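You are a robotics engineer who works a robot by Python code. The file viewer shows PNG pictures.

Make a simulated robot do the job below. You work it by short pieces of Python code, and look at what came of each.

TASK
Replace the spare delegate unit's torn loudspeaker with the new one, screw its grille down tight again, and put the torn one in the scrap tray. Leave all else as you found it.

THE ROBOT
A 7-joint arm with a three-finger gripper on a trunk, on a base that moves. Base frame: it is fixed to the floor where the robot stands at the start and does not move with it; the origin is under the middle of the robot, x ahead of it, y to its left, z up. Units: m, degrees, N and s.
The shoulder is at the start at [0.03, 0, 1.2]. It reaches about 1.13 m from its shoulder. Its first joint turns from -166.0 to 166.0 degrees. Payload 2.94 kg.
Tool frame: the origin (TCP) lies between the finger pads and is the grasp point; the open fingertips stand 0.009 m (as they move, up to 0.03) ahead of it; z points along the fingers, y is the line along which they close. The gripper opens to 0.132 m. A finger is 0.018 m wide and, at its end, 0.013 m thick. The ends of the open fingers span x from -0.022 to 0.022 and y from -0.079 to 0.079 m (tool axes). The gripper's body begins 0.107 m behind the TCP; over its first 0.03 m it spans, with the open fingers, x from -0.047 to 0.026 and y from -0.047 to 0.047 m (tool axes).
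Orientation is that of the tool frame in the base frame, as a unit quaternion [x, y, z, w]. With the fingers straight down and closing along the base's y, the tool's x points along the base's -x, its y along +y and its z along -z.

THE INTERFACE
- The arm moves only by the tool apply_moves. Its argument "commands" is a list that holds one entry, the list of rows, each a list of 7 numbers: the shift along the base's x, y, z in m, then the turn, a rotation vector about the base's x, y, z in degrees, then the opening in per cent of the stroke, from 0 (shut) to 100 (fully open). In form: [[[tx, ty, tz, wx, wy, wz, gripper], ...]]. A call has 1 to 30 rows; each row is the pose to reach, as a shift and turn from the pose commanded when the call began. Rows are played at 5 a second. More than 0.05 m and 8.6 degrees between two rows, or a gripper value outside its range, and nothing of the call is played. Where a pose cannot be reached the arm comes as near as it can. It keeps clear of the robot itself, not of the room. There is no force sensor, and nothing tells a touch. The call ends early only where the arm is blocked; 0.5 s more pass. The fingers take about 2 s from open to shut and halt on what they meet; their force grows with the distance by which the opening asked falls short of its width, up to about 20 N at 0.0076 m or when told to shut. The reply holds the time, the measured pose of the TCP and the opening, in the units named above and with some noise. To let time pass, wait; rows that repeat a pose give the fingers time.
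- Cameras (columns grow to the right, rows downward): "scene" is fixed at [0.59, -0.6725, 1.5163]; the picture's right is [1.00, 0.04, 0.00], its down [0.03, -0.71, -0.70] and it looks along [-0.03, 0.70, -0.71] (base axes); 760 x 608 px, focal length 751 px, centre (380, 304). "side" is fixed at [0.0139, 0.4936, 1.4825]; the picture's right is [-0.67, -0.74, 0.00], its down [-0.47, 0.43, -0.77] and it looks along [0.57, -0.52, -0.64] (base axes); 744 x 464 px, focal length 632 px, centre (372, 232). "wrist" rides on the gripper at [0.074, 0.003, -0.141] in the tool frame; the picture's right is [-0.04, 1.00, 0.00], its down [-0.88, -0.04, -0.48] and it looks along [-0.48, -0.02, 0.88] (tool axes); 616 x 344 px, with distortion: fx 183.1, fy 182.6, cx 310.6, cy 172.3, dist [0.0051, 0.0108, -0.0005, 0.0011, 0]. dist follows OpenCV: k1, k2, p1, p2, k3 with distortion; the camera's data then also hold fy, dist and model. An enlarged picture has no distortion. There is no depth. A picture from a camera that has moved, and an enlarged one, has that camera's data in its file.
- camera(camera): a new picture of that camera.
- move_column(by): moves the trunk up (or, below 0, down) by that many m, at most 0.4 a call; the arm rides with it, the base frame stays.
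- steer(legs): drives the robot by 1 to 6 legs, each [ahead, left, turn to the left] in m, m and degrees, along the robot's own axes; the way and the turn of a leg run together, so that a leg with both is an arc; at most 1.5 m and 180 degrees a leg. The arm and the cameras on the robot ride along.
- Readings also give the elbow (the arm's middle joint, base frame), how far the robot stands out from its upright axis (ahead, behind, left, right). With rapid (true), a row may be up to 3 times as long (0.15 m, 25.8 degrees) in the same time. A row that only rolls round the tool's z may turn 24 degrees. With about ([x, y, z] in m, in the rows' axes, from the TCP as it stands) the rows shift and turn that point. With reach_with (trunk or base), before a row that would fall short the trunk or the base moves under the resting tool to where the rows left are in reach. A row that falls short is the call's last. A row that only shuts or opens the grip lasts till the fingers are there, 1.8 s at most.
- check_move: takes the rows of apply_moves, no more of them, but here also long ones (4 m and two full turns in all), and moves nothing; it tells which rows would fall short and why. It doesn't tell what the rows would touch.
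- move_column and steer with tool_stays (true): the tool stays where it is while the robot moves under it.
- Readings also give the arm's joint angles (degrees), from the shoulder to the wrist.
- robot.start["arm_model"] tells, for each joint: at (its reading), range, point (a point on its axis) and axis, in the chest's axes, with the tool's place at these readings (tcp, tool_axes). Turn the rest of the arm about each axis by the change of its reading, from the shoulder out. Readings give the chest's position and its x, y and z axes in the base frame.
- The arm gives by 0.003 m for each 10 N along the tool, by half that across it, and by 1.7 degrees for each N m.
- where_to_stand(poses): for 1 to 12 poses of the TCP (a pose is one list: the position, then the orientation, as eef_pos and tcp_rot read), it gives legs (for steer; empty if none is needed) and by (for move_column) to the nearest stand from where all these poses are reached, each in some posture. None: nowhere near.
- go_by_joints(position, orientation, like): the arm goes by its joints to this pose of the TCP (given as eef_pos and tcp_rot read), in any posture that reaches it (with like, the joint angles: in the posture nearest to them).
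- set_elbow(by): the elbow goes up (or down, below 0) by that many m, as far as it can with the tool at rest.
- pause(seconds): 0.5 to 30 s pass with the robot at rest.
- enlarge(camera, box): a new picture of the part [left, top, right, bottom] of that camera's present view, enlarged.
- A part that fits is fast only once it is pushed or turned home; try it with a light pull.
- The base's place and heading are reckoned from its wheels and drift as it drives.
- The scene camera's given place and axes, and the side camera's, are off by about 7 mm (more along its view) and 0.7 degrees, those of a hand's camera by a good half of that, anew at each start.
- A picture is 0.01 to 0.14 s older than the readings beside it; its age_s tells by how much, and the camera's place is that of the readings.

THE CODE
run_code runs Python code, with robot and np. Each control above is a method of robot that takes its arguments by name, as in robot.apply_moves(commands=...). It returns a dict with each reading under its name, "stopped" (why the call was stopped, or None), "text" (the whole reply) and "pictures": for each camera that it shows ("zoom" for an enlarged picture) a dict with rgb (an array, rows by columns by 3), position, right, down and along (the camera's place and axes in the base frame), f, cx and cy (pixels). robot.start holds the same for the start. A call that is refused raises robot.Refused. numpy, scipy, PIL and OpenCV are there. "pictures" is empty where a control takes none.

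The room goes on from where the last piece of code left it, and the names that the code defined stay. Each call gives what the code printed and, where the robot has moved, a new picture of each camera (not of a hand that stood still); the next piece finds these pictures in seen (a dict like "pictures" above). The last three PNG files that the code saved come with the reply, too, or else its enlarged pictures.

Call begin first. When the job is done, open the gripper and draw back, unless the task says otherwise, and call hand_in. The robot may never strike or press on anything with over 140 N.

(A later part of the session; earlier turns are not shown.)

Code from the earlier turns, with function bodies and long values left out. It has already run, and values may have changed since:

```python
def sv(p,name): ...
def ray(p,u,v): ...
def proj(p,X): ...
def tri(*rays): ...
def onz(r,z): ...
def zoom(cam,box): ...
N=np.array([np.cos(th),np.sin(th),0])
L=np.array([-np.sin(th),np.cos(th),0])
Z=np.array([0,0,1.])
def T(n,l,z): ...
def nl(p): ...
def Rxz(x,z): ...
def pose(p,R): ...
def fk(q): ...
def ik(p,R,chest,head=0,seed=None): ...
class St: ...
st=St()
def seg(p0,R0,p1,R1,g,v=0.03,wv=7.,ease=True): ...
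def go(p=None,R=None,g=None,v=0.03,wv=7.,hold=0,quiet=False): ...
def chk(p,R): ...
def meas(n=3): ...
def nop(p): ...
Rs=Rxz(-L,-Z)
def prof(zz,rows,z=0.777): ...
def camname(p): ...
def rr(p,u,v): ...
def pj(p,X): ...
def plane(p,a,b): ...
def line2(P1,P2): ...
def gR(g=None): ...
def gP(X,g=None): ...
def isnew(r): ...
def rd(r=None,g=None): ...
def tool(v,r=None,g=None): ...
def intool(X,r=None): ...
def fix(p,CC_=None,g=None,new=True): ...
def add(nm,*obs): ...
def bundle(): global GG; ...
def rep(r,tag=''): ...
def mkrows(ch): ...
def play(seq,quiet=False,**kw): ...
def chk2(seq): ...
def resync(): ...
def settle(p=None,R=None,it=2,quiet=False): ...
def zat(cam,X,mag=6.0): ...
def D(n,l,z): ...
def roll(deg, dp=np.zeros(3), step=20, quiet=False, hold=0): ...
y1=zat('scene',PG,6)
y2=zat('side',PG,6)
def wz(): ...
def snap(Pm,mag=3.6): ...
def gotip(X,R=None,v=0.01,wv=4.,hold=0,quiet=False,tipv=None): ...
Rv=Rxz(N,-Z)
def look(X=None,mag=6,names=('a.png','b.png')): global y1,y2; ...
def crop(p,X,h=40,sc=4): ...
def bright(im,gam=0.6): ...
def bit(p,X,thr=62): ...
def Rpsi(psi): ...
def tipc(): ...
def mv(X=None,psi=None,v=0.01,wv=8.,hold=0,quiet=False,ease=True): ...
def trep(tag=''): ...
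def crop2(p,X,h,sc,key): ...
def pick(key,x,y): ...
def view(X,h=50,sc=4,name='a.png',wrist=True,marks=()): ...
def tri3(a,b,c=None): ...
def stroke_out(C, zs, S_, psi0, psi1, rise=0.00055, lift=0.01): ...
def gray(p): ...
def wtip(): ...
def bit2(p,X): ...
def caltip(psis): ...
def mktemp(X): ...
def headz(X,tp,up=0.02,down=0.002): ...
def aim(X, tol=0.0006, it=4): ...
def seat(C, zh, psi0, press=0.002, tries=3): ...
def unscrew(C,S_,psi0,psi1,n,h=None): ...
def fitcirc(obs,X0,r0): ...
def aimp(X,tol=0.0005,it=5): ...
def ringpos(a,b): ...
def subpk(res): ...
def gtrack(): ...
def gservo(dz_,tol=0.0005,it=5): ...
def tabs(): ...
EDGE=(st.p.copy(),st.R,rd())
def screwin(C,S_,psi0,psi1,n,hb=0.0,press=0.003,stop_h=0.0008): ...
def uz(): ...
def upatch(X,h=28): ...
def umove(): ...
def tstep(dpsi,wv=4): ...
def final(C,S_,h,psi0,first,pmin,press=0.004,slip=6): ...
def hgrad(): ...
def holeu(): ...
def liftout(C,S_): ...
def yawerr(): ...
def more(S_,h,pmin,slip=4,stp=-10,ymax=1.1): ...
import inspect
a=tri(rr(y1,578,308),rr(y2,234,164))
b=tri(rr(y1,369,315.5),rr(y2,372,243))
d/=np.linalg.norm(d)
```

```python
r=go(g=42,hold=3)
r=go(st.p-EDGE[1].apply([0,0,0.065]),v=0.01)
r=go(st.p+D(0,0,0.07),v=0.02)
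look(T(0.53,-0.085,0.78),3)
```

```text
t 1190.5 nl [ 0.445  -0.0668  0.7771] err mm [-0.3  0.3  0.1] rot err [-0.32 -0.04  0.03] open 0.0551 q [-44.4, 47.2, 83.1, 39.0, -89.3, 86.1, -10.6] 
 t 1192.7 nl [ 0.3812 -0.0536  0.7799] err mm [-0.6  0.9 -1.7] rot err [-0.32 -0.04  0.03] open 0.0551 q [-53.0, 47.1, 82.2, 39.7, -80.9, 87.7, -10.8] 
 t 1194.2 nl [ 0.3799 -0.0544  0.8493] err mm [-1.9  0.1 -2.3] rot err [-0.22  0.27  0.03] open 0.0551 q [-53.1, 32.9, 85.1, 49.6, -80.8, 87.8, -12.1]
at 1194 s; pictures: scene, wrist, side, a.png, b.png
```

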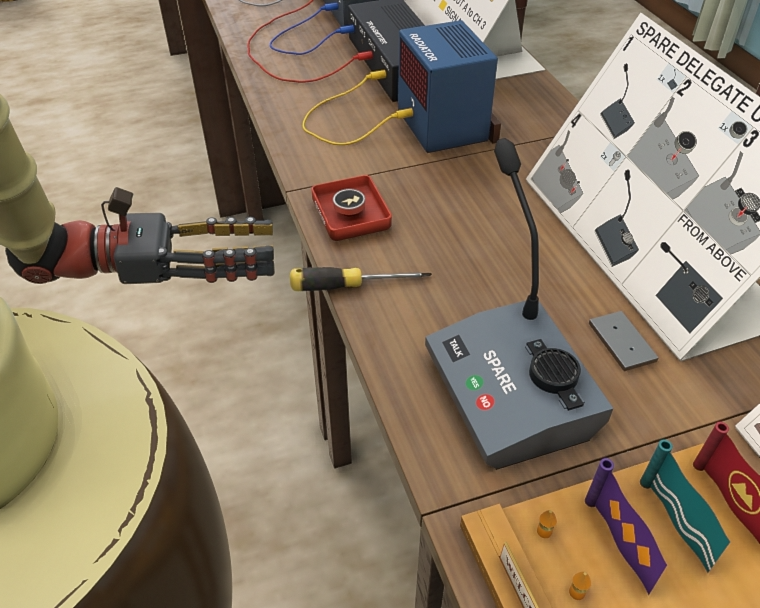

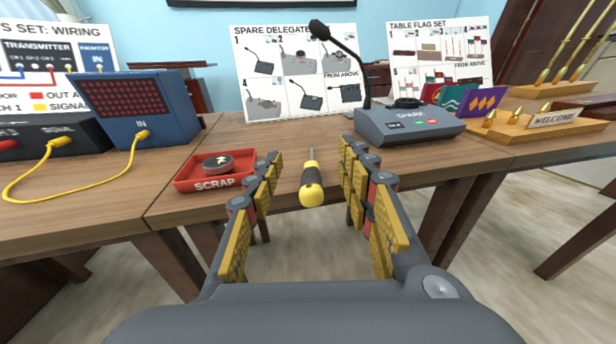

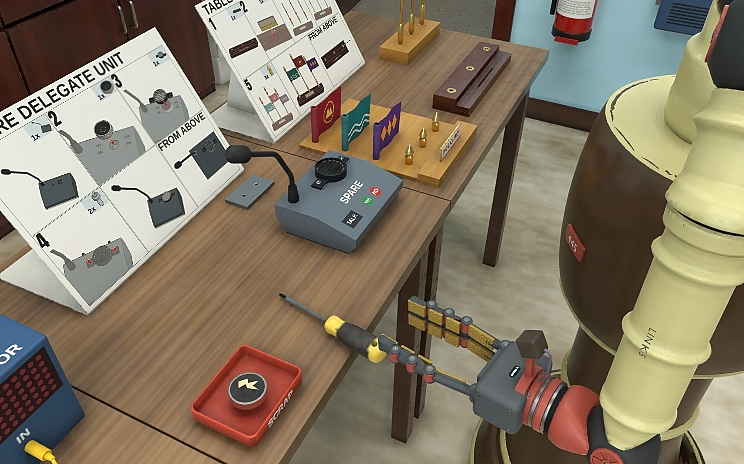

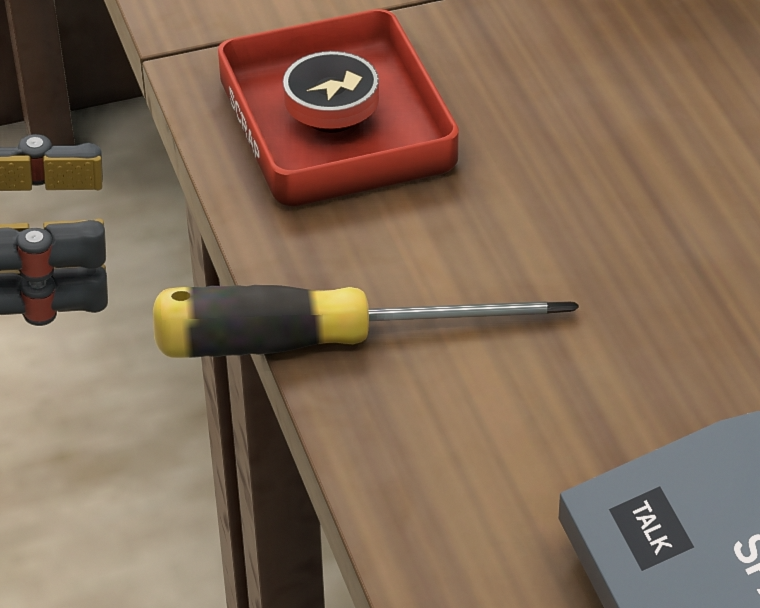

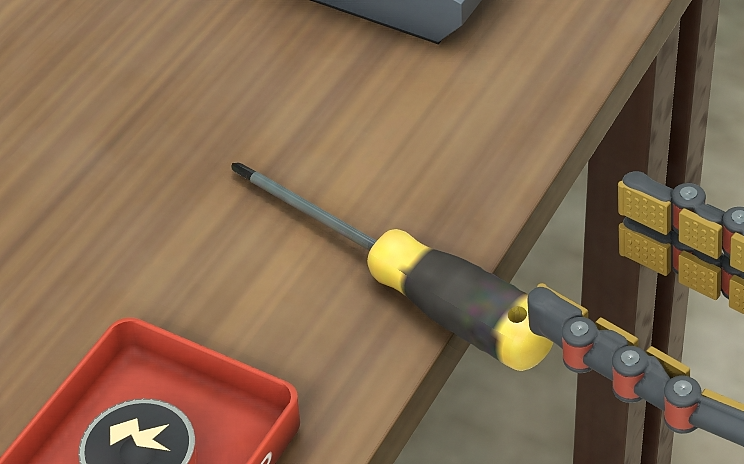

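```python
a=tri(rr(y1,578,306),rr(y2,232,165));print(nl(a[0]),a[1]); tipR=a[0]
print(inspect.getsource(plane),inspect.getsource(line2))
r=go(T(0.46,-0.08,0.91),Rxz(Z,N-0.2*Z),v=0.02)
r=go(T(0.52,-0.09,0.97),Rv,wv=4)
print(st.r.get('joints'), [k for k in st.r.keys()])
```

```text
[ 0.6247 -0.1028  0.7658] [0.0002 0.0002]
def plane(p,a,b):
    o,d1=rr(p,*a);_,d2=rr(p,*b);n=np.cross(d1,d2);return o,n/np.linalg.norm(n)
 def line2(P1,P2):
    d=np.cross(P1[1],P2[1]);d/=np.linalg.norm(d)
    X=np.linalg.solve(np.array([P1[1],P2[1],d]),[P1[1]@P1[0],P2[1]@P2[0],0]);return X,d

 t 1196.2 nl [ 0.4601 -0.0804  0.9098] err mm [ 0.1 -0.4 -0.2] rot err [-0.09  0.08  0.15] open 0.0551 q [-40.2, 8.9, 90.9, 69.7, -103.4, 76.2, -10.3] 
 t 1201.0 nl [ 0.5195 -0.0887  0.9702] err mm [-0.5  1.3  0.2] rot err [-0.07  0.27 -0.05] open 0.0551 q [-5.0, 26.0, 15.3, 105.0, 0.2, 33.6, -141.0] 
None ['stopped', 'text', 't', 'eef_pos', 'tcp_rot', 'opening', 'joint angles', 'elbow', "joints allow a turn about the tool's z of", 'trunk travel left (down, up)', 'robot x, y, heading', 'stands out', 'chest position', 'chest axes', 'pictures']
at 1201 s; pictures: scene, wrist, side
```

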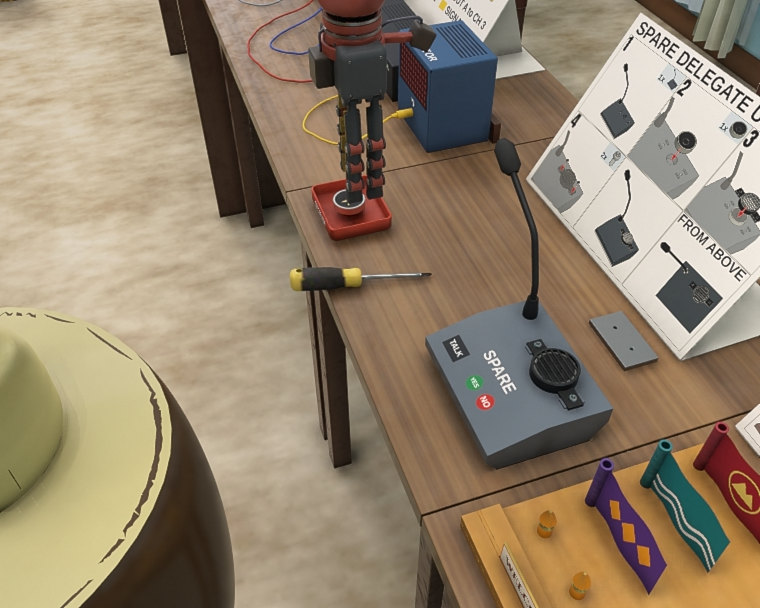

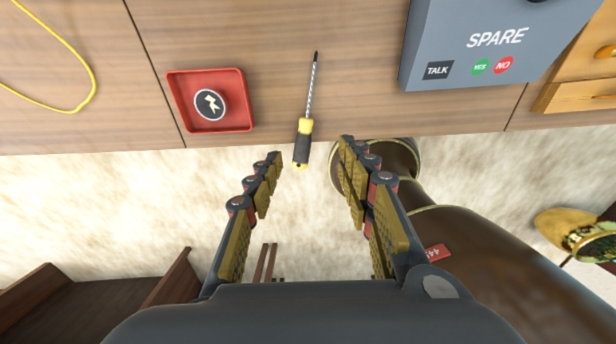

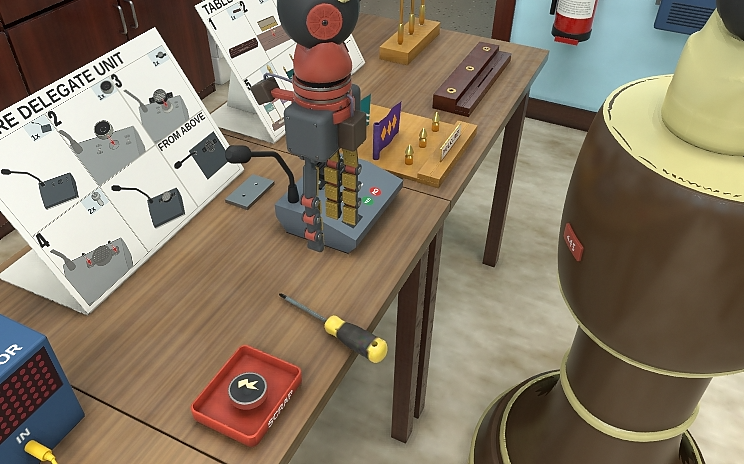

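```python
r=roll(180,step=15)
look(T(0.53,-0.085,0.78),3)
X,d=line2(plane(y1,(372,315),(545,308.5)),plane(y2,(372,243),(254,178)))
if d@N<0:d=-d
print(d@N,d@L,d@Z)
e=tri(rr(y1,154,321),rr(y2,545,350));print(nl(e[0]),e[1])
print(nl(tipR-0.206*d), nl(tipR-0.172*d))
z=wz() if False else None
```

```text
t 1203.8 nl [ 0.519  -0.089   0.9713] err mm [-1.   1.   1.3] rot err [-0.39 -0.14 -0.16] open 0.0551 q [-5.2, 24.3, 18.1, 103.6, -0.7, 33.8, 40.2] 
0.9782617593029729 -0.19228329366248365 -0.07765993345193735
[ 0.4246 -0.0596  0.7782] [0.0007 0.0007]
[ 0.4232 -0.0632  0.7818] [ 0.4564 -0.0697  0.7791]
at 1204 s; pictures: scene, wrist, side, a.png, b.png
```

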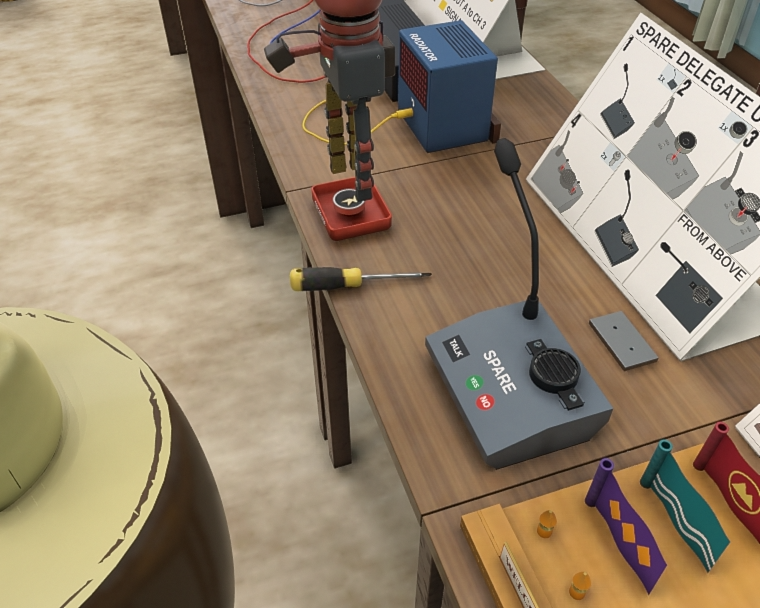

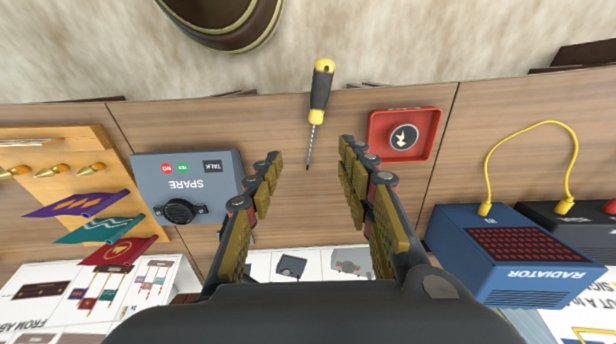

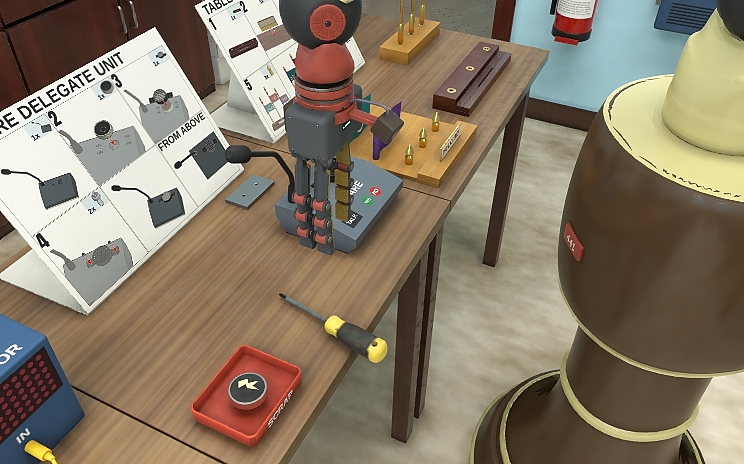

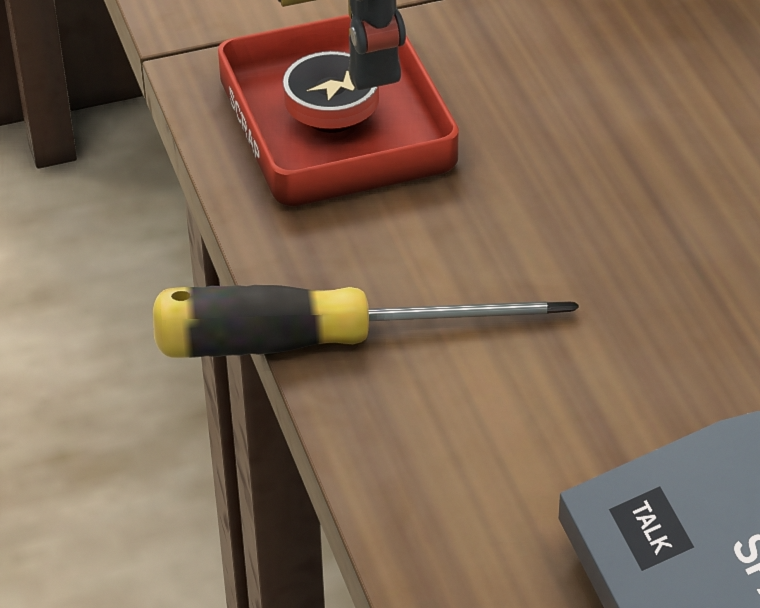

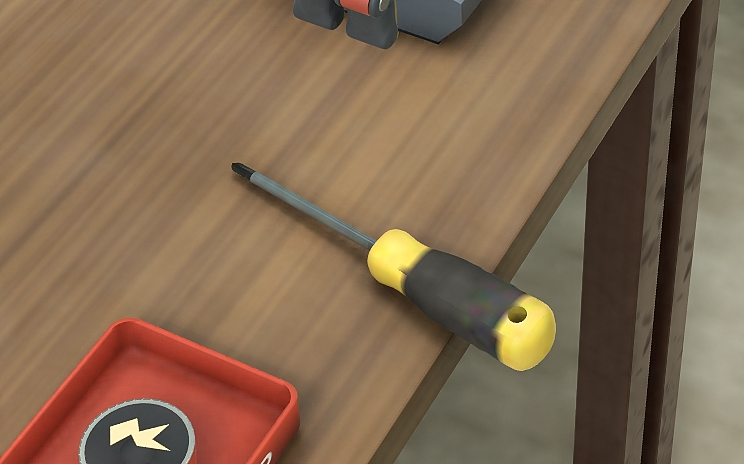

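```python
dh=d-Z*(d@Z);dh/=np.linalg.norm(dh)
Rt=Rxz(-dh,-Z)
Pt=tipR-0.171*dh;Pt[2]=0.795
print(nl(Pt))
r=go(Pt+D(0,0,0.10),Rt,v=0.025,wv=4)
r=go(Pt+D(0,0,0.04),Rt,v=0.015,hold=2)
look(Pt,3)
```

```text
[ 0.4569 -0.0698  0.795 ]
 t 1205.5 nl [ 0.4561 -0.0694  0.8969] err mm [-0.9  0.4  1.9] rot err [-0.15 -0.06  0.16] open 0.0551 q [-11.4, 27.4, 23.2, 105.6, -0.5, 23.5, 57.0] 
 t 1207.2 nl [ 0.4575 -0.0697  0.8351] err mm [0.6 0.1 0.1] rot err [-0.15 -0.06  0.29] open 0.0551 q [-11.3, 33.5, 25.9, 102.2, -0.5, 18.1, 56.9]
at 1207 s; pictures: scene, wrist, side, a.png, b.png
```

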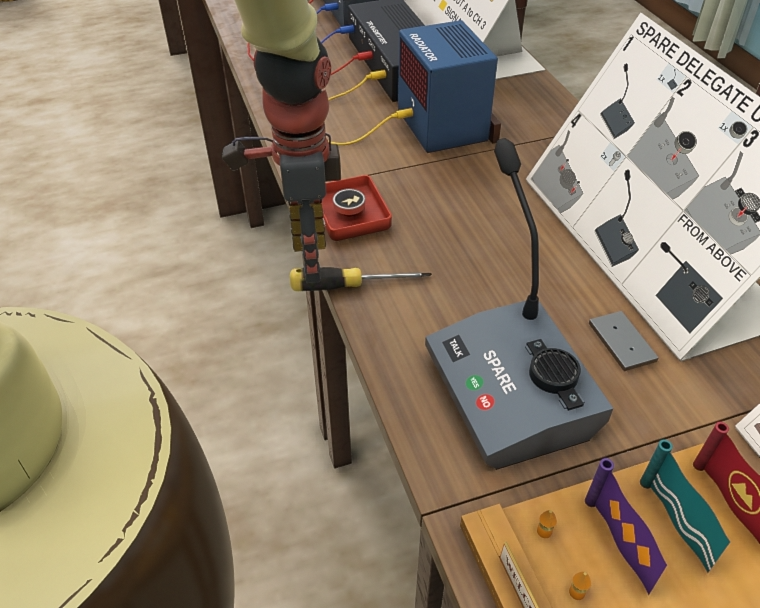

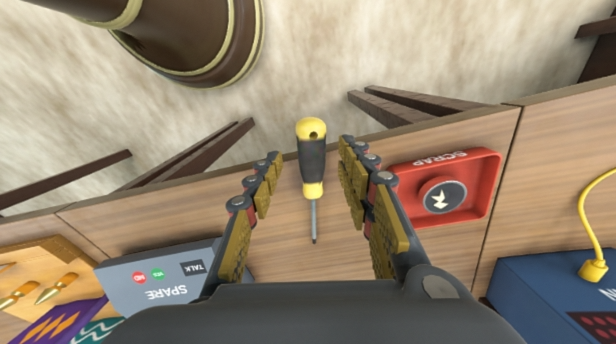

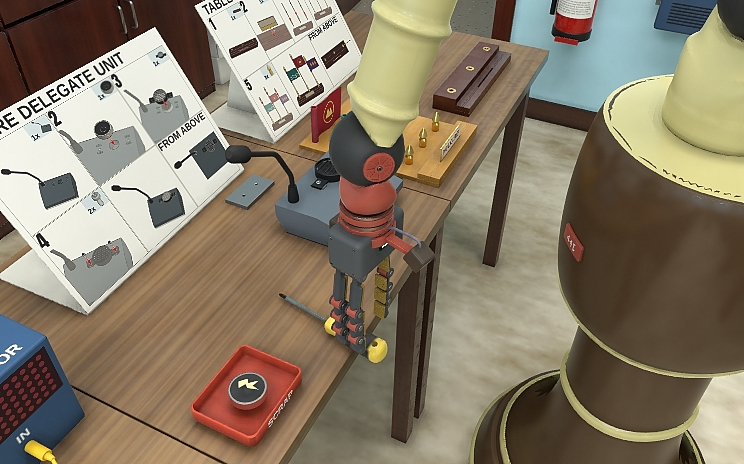

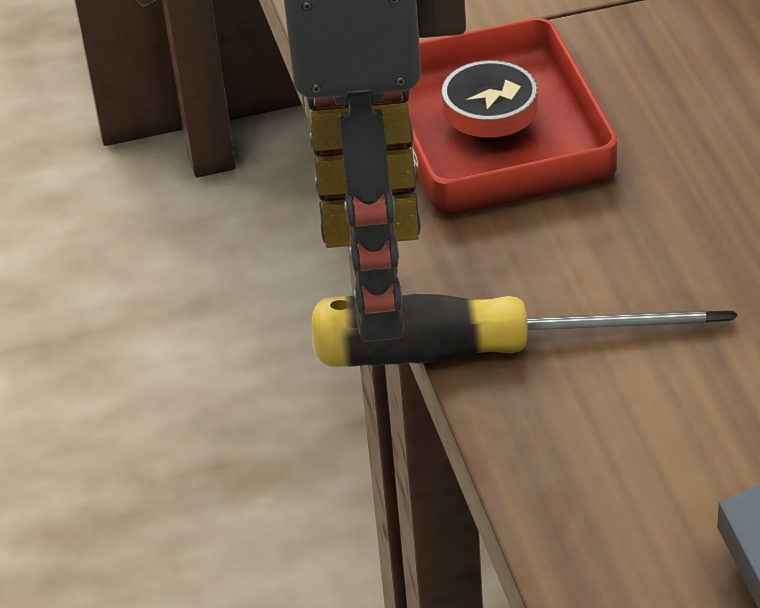

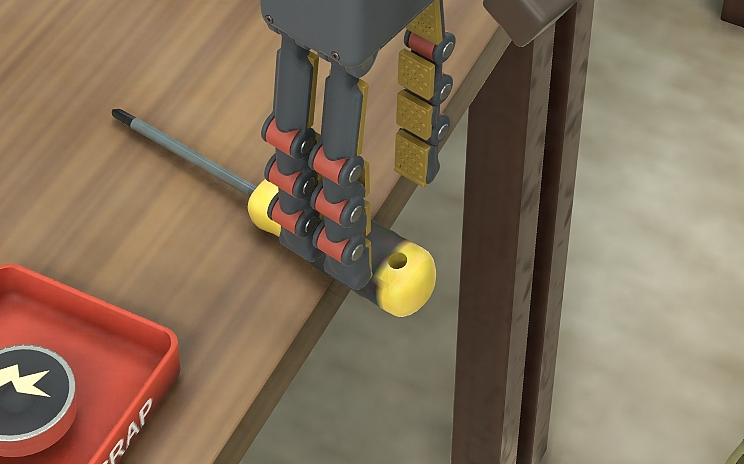

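```python
r=go(Pt,Rt,v=0.008,hold=2)
r=go(g=0,hold=6)
look(Pt,3)
```

```text
t 1209.5 nl [ 0.4569 -0.0701  0.7952] err mm [-0.  -0.3  0.2] rot err [-0.15 -0.06  0.29] open 0.0551 q [-11.4, 37.8, 27.4, 99.5, -0.6, 15.0, 57.0] 
 t 1211.8 nl [ 0.4575 -0.0699  0.7946] err mm [ 0.6 -0.1 -0.4] rot err [-0.44 -0.21  0.16] open 0.0333 q [-11.5, 37.8, 27.3, 99.4, -1.6, 15.3, 58.1]
at 1212 s; pictures: scene, wrist, side, a.png, b.png
```

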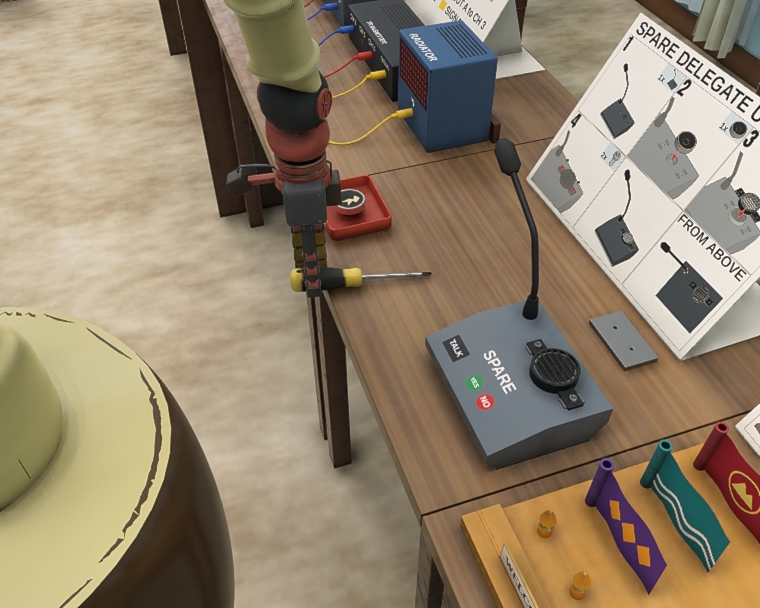

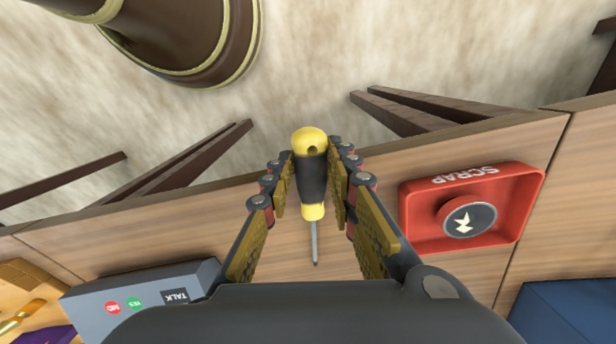

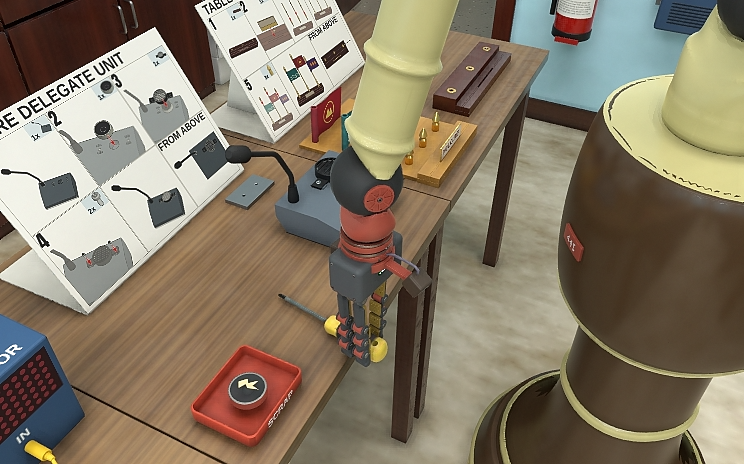

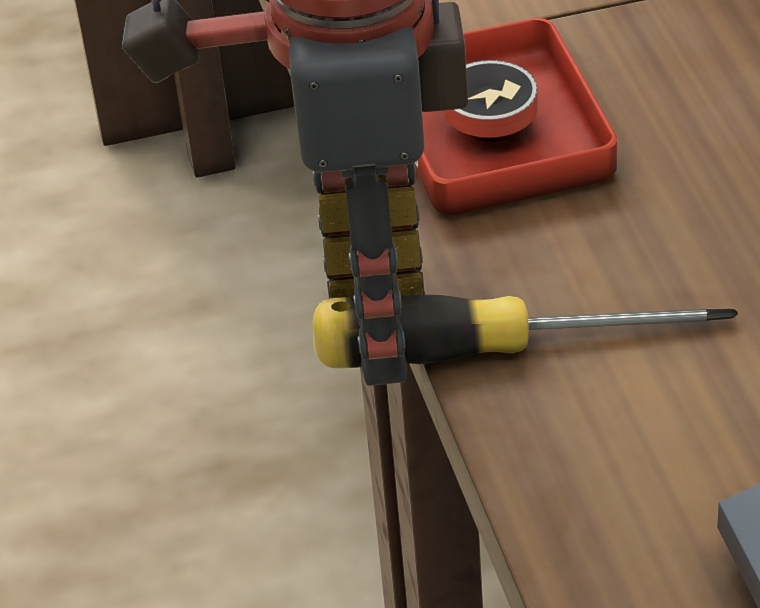

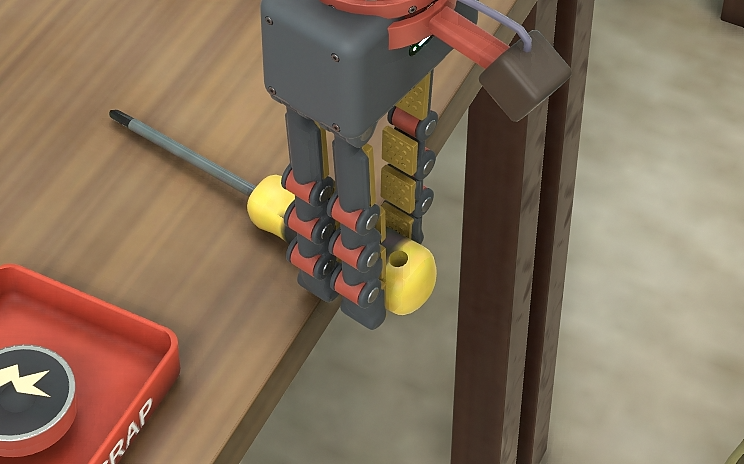

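```python
r=go(Pt+D(0,0,0.008),v=0.003,hold=2)
r=go(Pt+D(0.035,0,0.012),v=0.006,hold=3)
robot.pause(seconds=1.0)
look(T(0.56,-0.085,0.79),3)
```

```text
t 1213.3 nl [ 0.4566 -0.0698  0.8025] err mm [-0.3  0.  -0.5] rot err [-0.37  0.01  0.16] open 0.0333 q [-11.4, 37.0, 27.1, 99.9, -0.8, 15.9, 57.2] 
 t 1215.6 nl [ 0.492  -0.0699  0.8082] err mm [ 0.  -0.1  1.2] rot err [-0.37  0.01  0.16] open 0.0333 q [-8.7, 38.4, 25.7, 96.9, -0.7, 18.9, 54.5]
at 1217 s; pictures: scene, wrist, side, a.png, b.png
```

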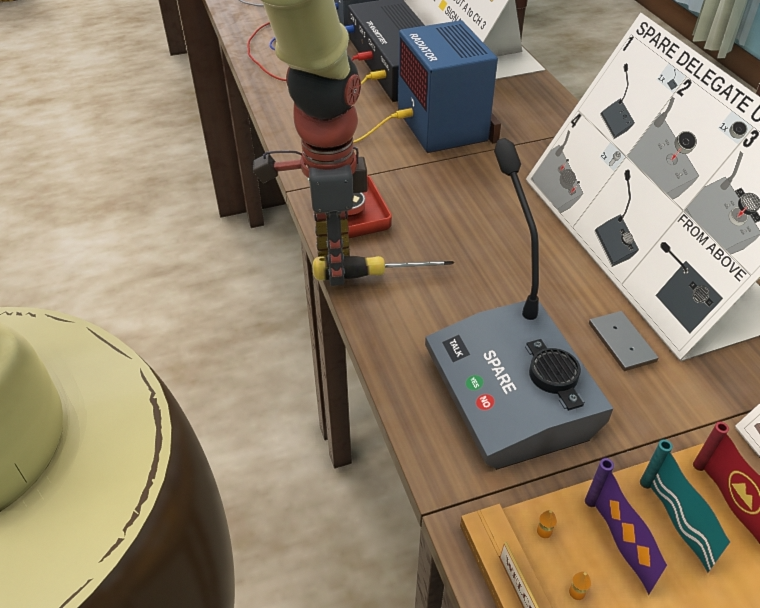

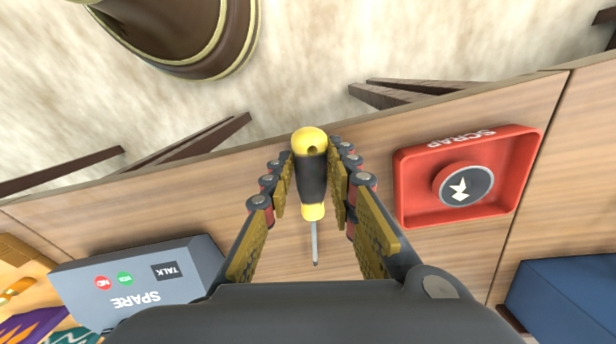

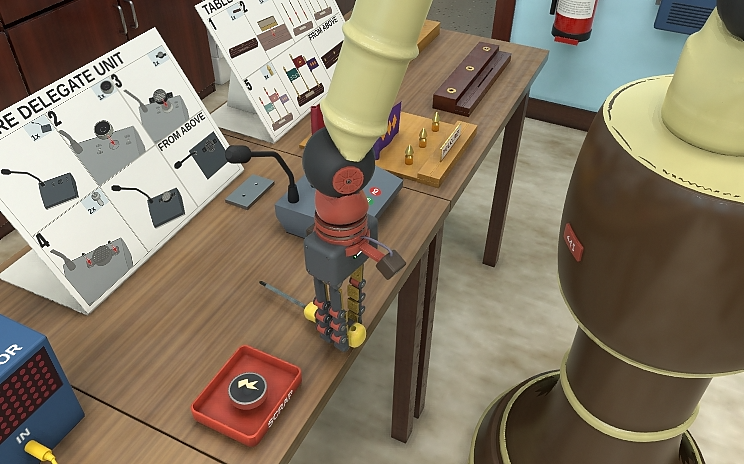

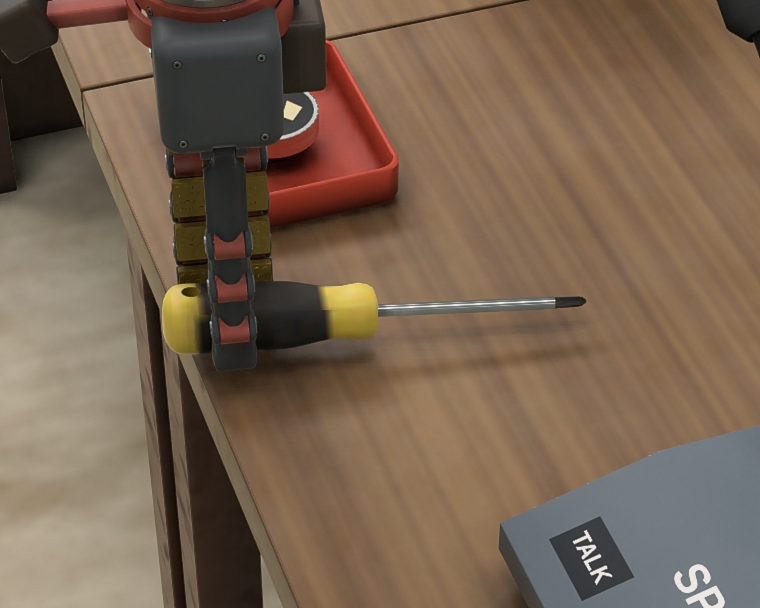

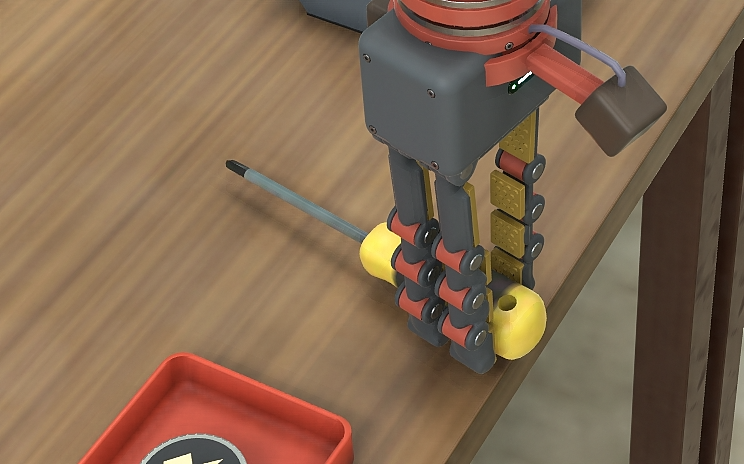

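```python
r=go(T(0.50,-0.075,0.90),v=0.015)
r=go(T(0.50,-0.08,0.95),Rs,v=0.015,wv=4)
r=go(T(0.50,-0.10,1.085),Rs,v=0.02,hold=1)
print(chk2([(T(0.797,-0.127,1.085),Rs),(T(0.7985,-0.127,0.80),Rs)]))
```

```text
t 1218.8 nl [ 0.4985 -0.0731  0.9005] err mm [-1.5  1.9  0.5] rot err [-0.37  0.01  0.16] open 0.0333 q [-7.8, 29.1, 22.9, 101.1, -0.5, 26.9, 53.3] 
 t 1224.6 nl [ 0.5002 -0.0787  0.9496] err mm [ 0.2  1.3 -0.4] rot err [-0.26 -0.01 -0.05] open 0.0333 q [-7.3, 23.7, 22.2, 102.6, -0.3, 31.4, -48.3] 
 t 1226.8 nl [ 0.4991 -0.0995  1.0857] err mm [-0.9  0.5  0.7] rot err [-0.26 -0.01 -0.14] open 0.0333 q [-5.7, 12.4, 16.6, 105.2, -0.2, 45.7, -49.9] 
every row is in reach
at 1227 s; pictures: scene, wrist, side
```

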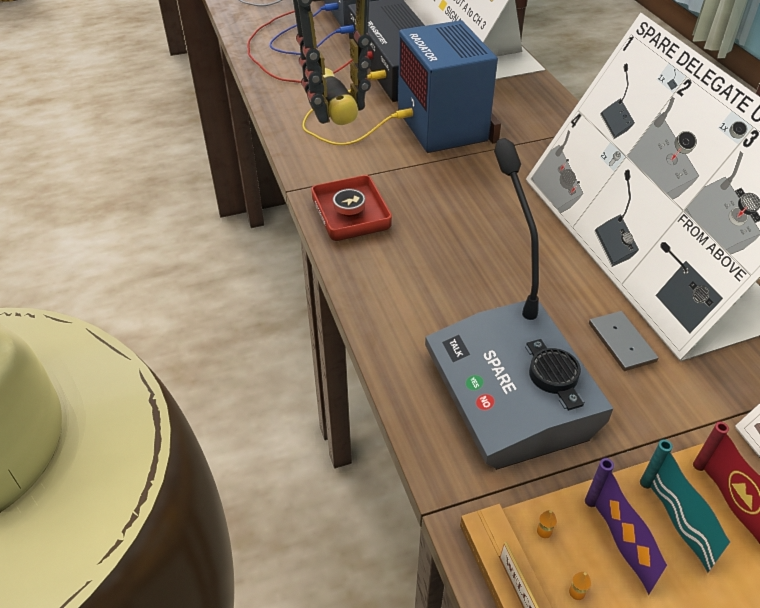

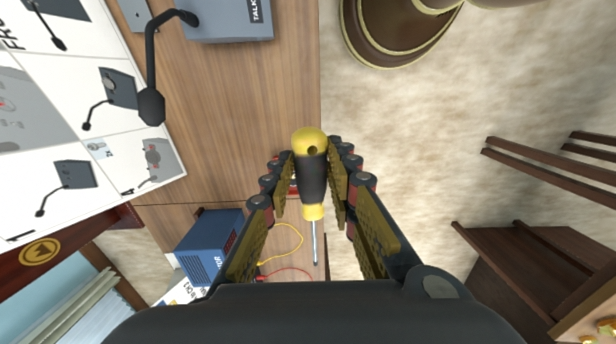

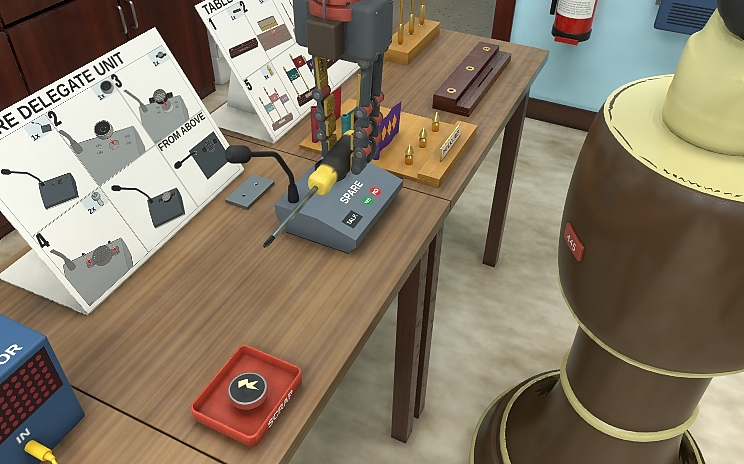

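```python
r=go(T(0.797,-0.126,1.085),Rs,v=0.02,hold=1)
r=go(T(0.798,-0.126,0.96),Rs,v=0.015,hold=1)
print(st.r['elbow'])
look(T(0.76,-0.13,0.98),2.5)
```

```text
t 1231.2 nl [ 0.7966 -0.1255  1.0846] err mm [-0.4  0.5 -0.4] rot err [-0.26 -0.01 -0.05] open 0.0333 q [10.4, 45.6, 5.6, 62.3, -0.1, 66.2, -66.1] 
 t 1233.8 nl [ 0.7971 -0.1252  0.9603] err mm [-0.9  0.8  0.3] rot err [0.25 0.05 0.11] open 0.0333 q [10.4, 51.3, 10.2, 62.5, 0.2, 55.5, -66.4] 
[0.521, -0.0874, 1.4308]
at 1234 s; pictures: scene, wrist, side, a.png, b.png
```

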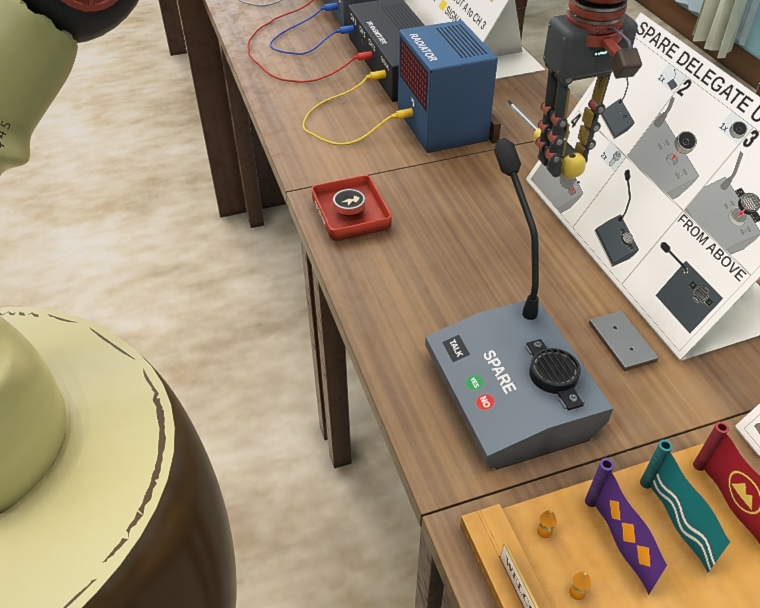

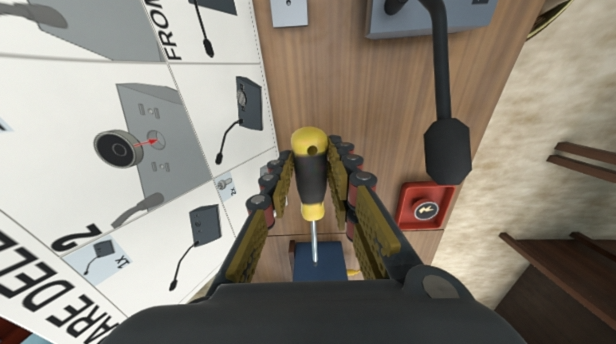

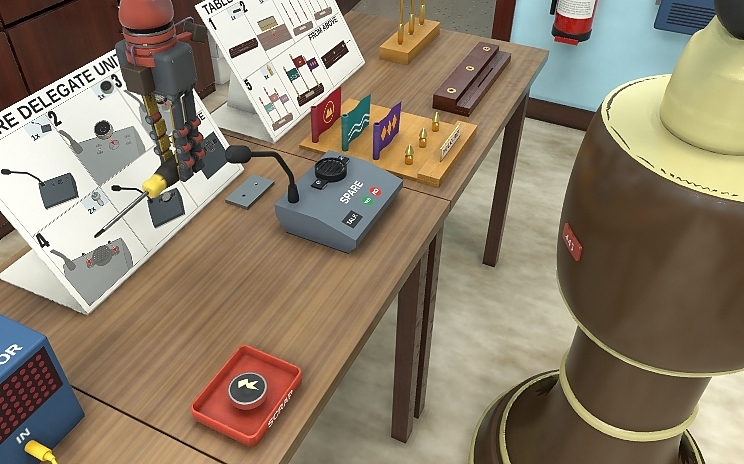

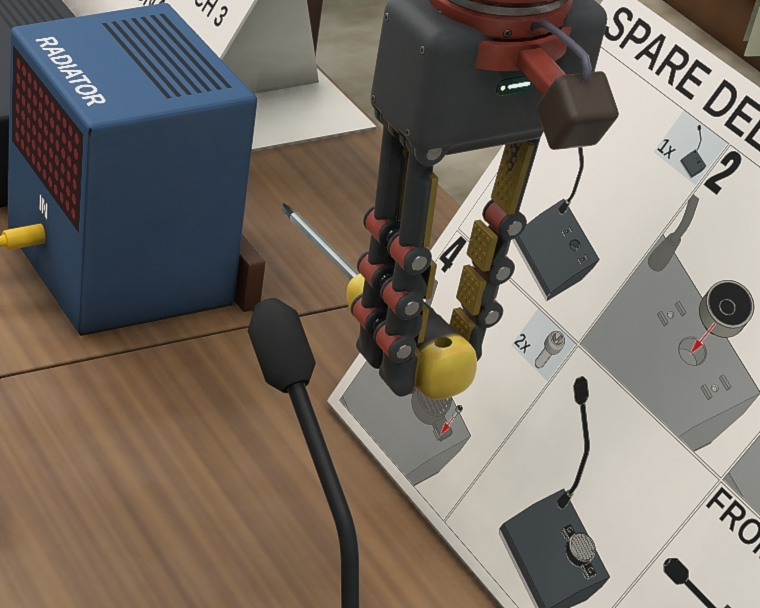

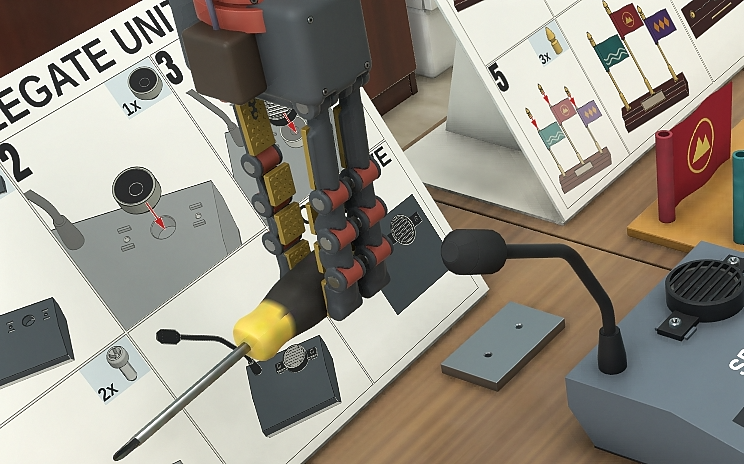

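```python
r=go(T(0.7985,-0.126,0.88),Rs,v=0.015,hold=1)
r=go(T(0.7985,-0.126,0.82),Rs,v=0.01,hold=2)
look(T(0.78,-0.09,0.87),2.2)
```

```text
t 1235.8 nl [ 0.7979 -0.1262  0.879 ] err mm [-0.6 -0.2 -1. ] rot err [ 0.15 -0.01  0.11] open 0.0333 q [10.5, 56.9, 12.3, 60.2, 0.2, 50.1, -66.4] 
 t 1238.1 nl [ 0.7971 -0.1253  0.8194] err mm [-1.4  0.7 -0.6] rot err [0.25 0.05 0.11] open 0.0333 q [10.5, 62.0, 13.2, 57.3, 0.2, 46.9, -66.5]
at 1238 s; pictures: scene, wrist, side, a.png, b.png
```

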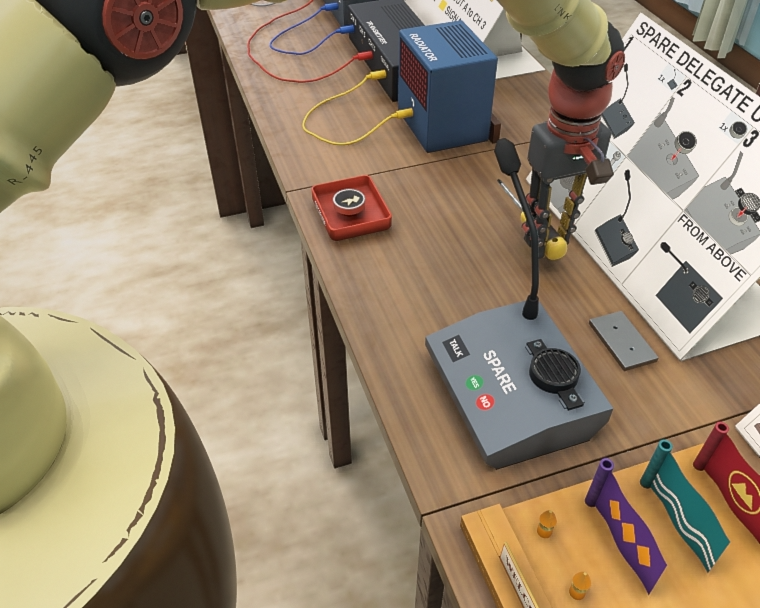

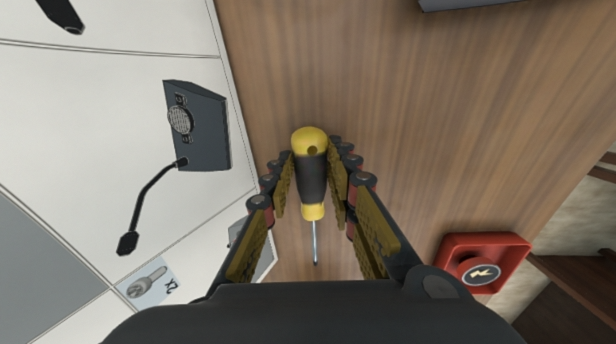

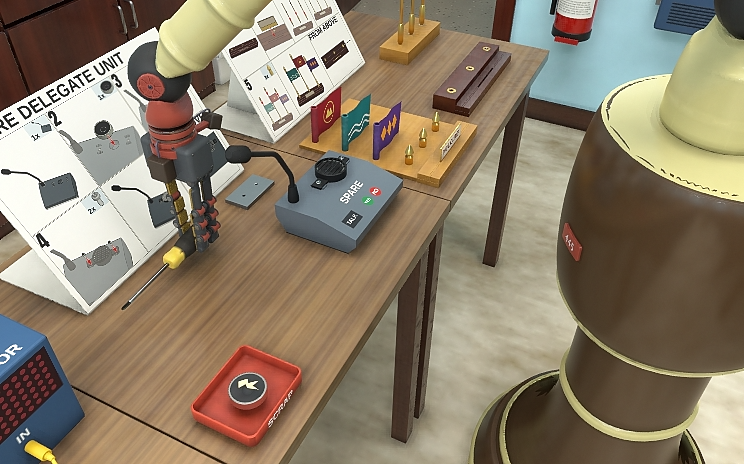

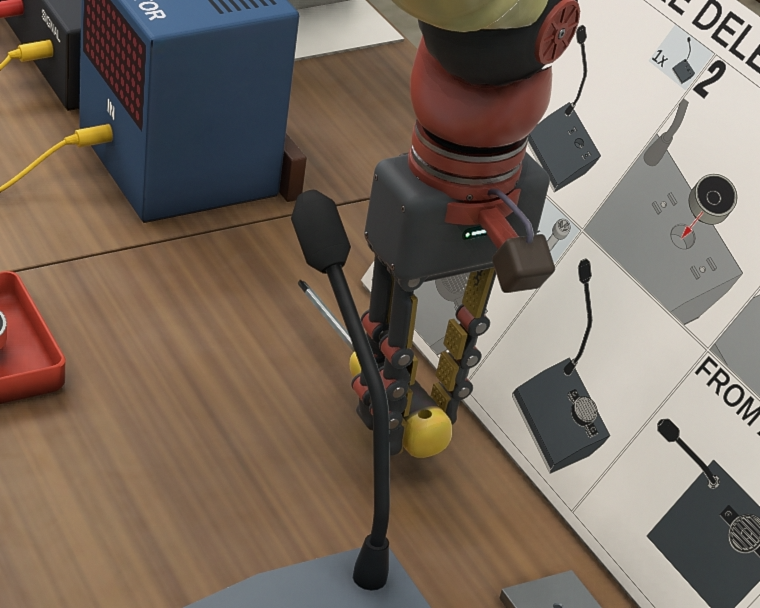

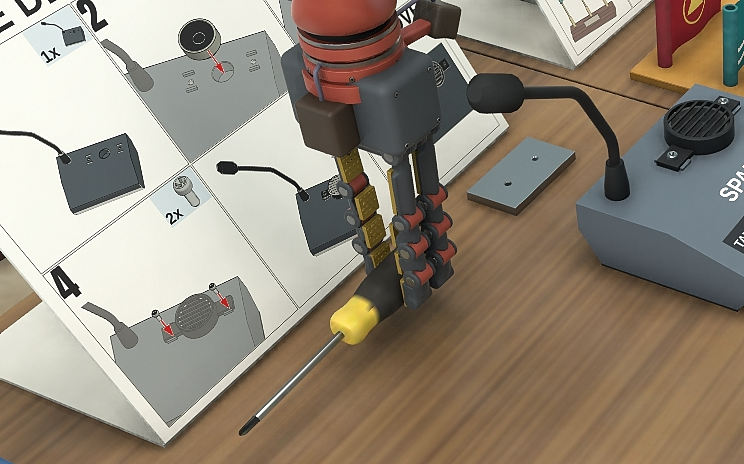

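```python
r=go(T(0.7985,-0.126,0.800),Rs,v=0.006,hold=1)
r=go(T(0.7985,-0.126,0.7942),Rs,v=0.0015,hold=3)
r=go(g=31,hold=4)
robot.pause(seconds=1.0)
look(T(0.798,-0.06,0.785),3.5)
```

```text
t 1239.7 nl [ 0.7963 -0.1243  0.8006] err mm [-2.2  1.7  0.6] rot err [ 0.15 -0.01  0.11] open 0.0333 q [10.5, 63.9, 13.4, 56.1, 0.2, 46.1, -66.4] 
 t 1241.5 nl [ 0.7991 -0.1248  0.7955] err mm [0.6 1.2 1.3] rot err [ 0.31 -0.04  0.11] open 0.0333 q [10.5, 64.7, 13.3, 55.5, 0.5, 46.0, -66.7] 
 t 1243.1 nl [ 0.7981 -0.1261  0.7939] err mm [-0.4 -0.1 -0.3] rot err [-0.29  0.24 -0.05] open 0.0412 q [10.4, 65.0, 13.1, 55.1, 0.0, 46.6, -66.2]
at 1244 s; pictures: scene, wrist, side, a.png, b.png
```

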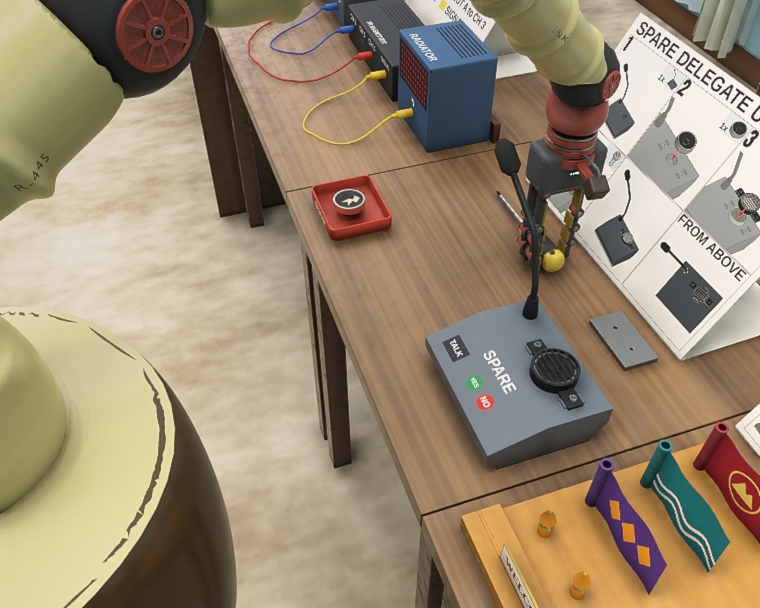

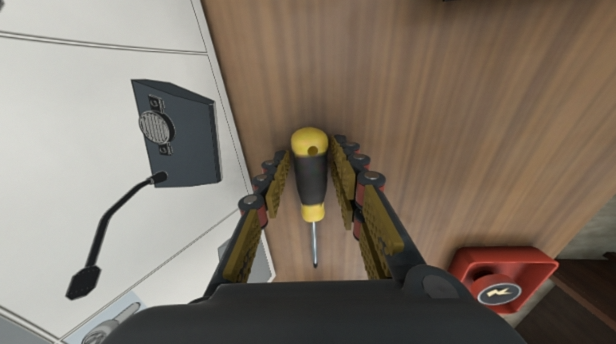

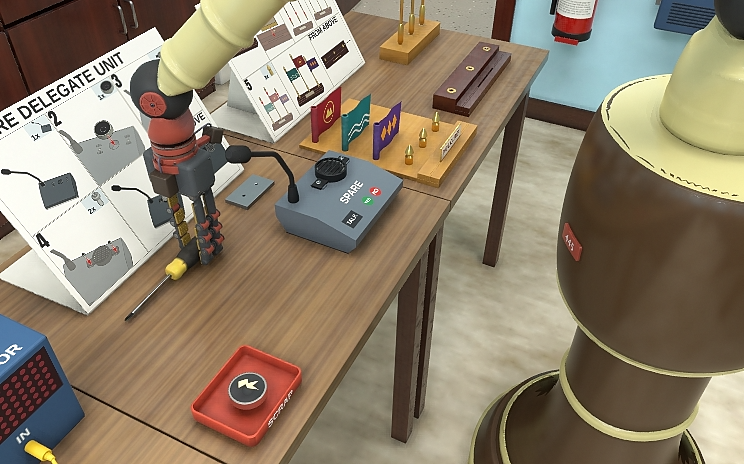

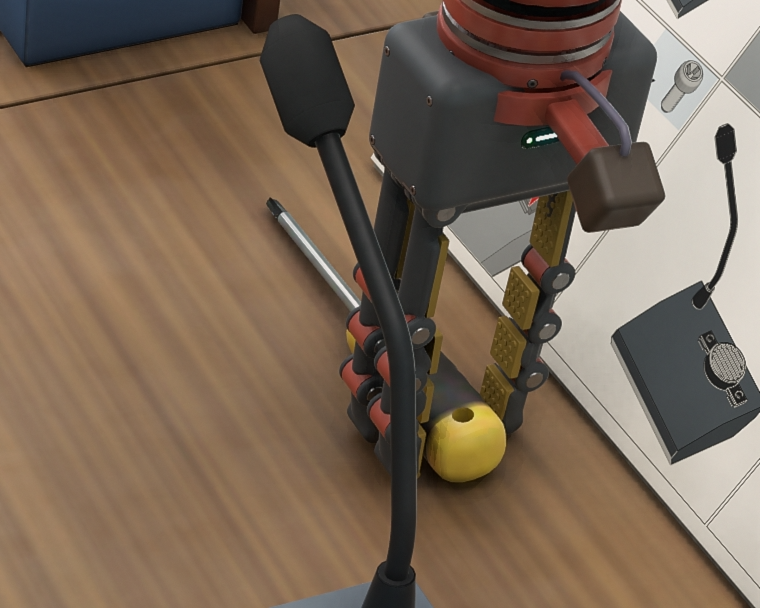

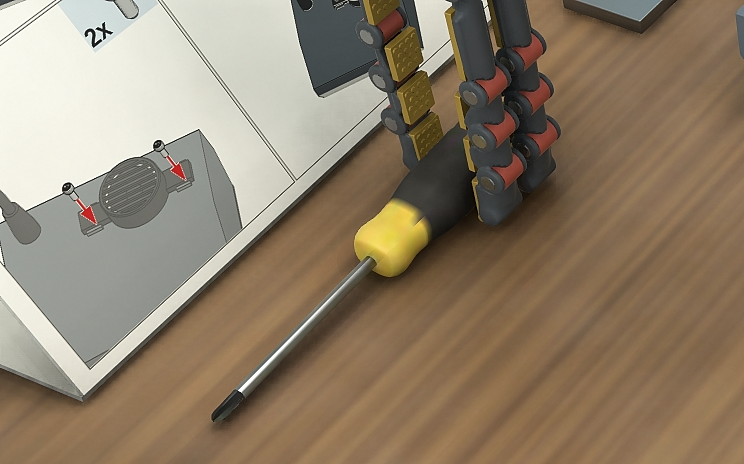

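```python
r=go(g=42,hold=3)
r=go(T(0.7985,-0.126,0.84),Rs,v=0.008)
r=go(T(0.797,-0.126,1.09),Rs,v=0.025,hold=1)
r=go(T(0.45,-0.08,1.10),Rs,v=0.03,hold=1)
r=go(g=100,hold=6)
robot.pause(seconds=2.0)
```

```text
t 1245.5 nl [ 0.798  -0.1262  0.7939] err mm [-0.5 -0.2 -0.3] rot err [ 0.34  0.12 -0.05] open 0.0551 q [10.5, 64.7, 13.3, 55.4, 0.5, 46.1, -66.7] 
 t 1247.5 nl [ 0.7987 -0.125   0.8408] err mm [0.2 1.  0.8] rot err [ 0.25  0.05 -0.05] open 0.0551 q [10.5, 60.1, 13.2, 58.1, 0.5, 48.1, -66.6] 
 t 1250.6 nl [ 0.7957 -0.1243  1.0899] err mm [-1.3  1.7 -0.1] rot err [-0.1  -0.04 -0.05] open 0.0551 q [10.3, 44.5, 7.4, 61.0, 0.0, 66.9, -66.1] 
 t 1254.5 nl [ 0.4506 -0.0796  1.101 ] err mm [0.6 0.4 1. ] rot err [-0.1  -0.04 -0.05] open 0.0551 q [-11.0, 6.4, 21.1, 105.5, -0.1, 47.0, -44.7] 
 t 1257.2 nl [ 0.4511 -0.0798  1.1007] err mm [1.1 0.2 0.7] rot err [-0.14 -0.2  -0.05] open 0.1319 q [-11.0, 6.3, 21.1, 105.5, -0.1, 46.8, -44.7]
at 1259 s; pictures: scene, wrist, side
```

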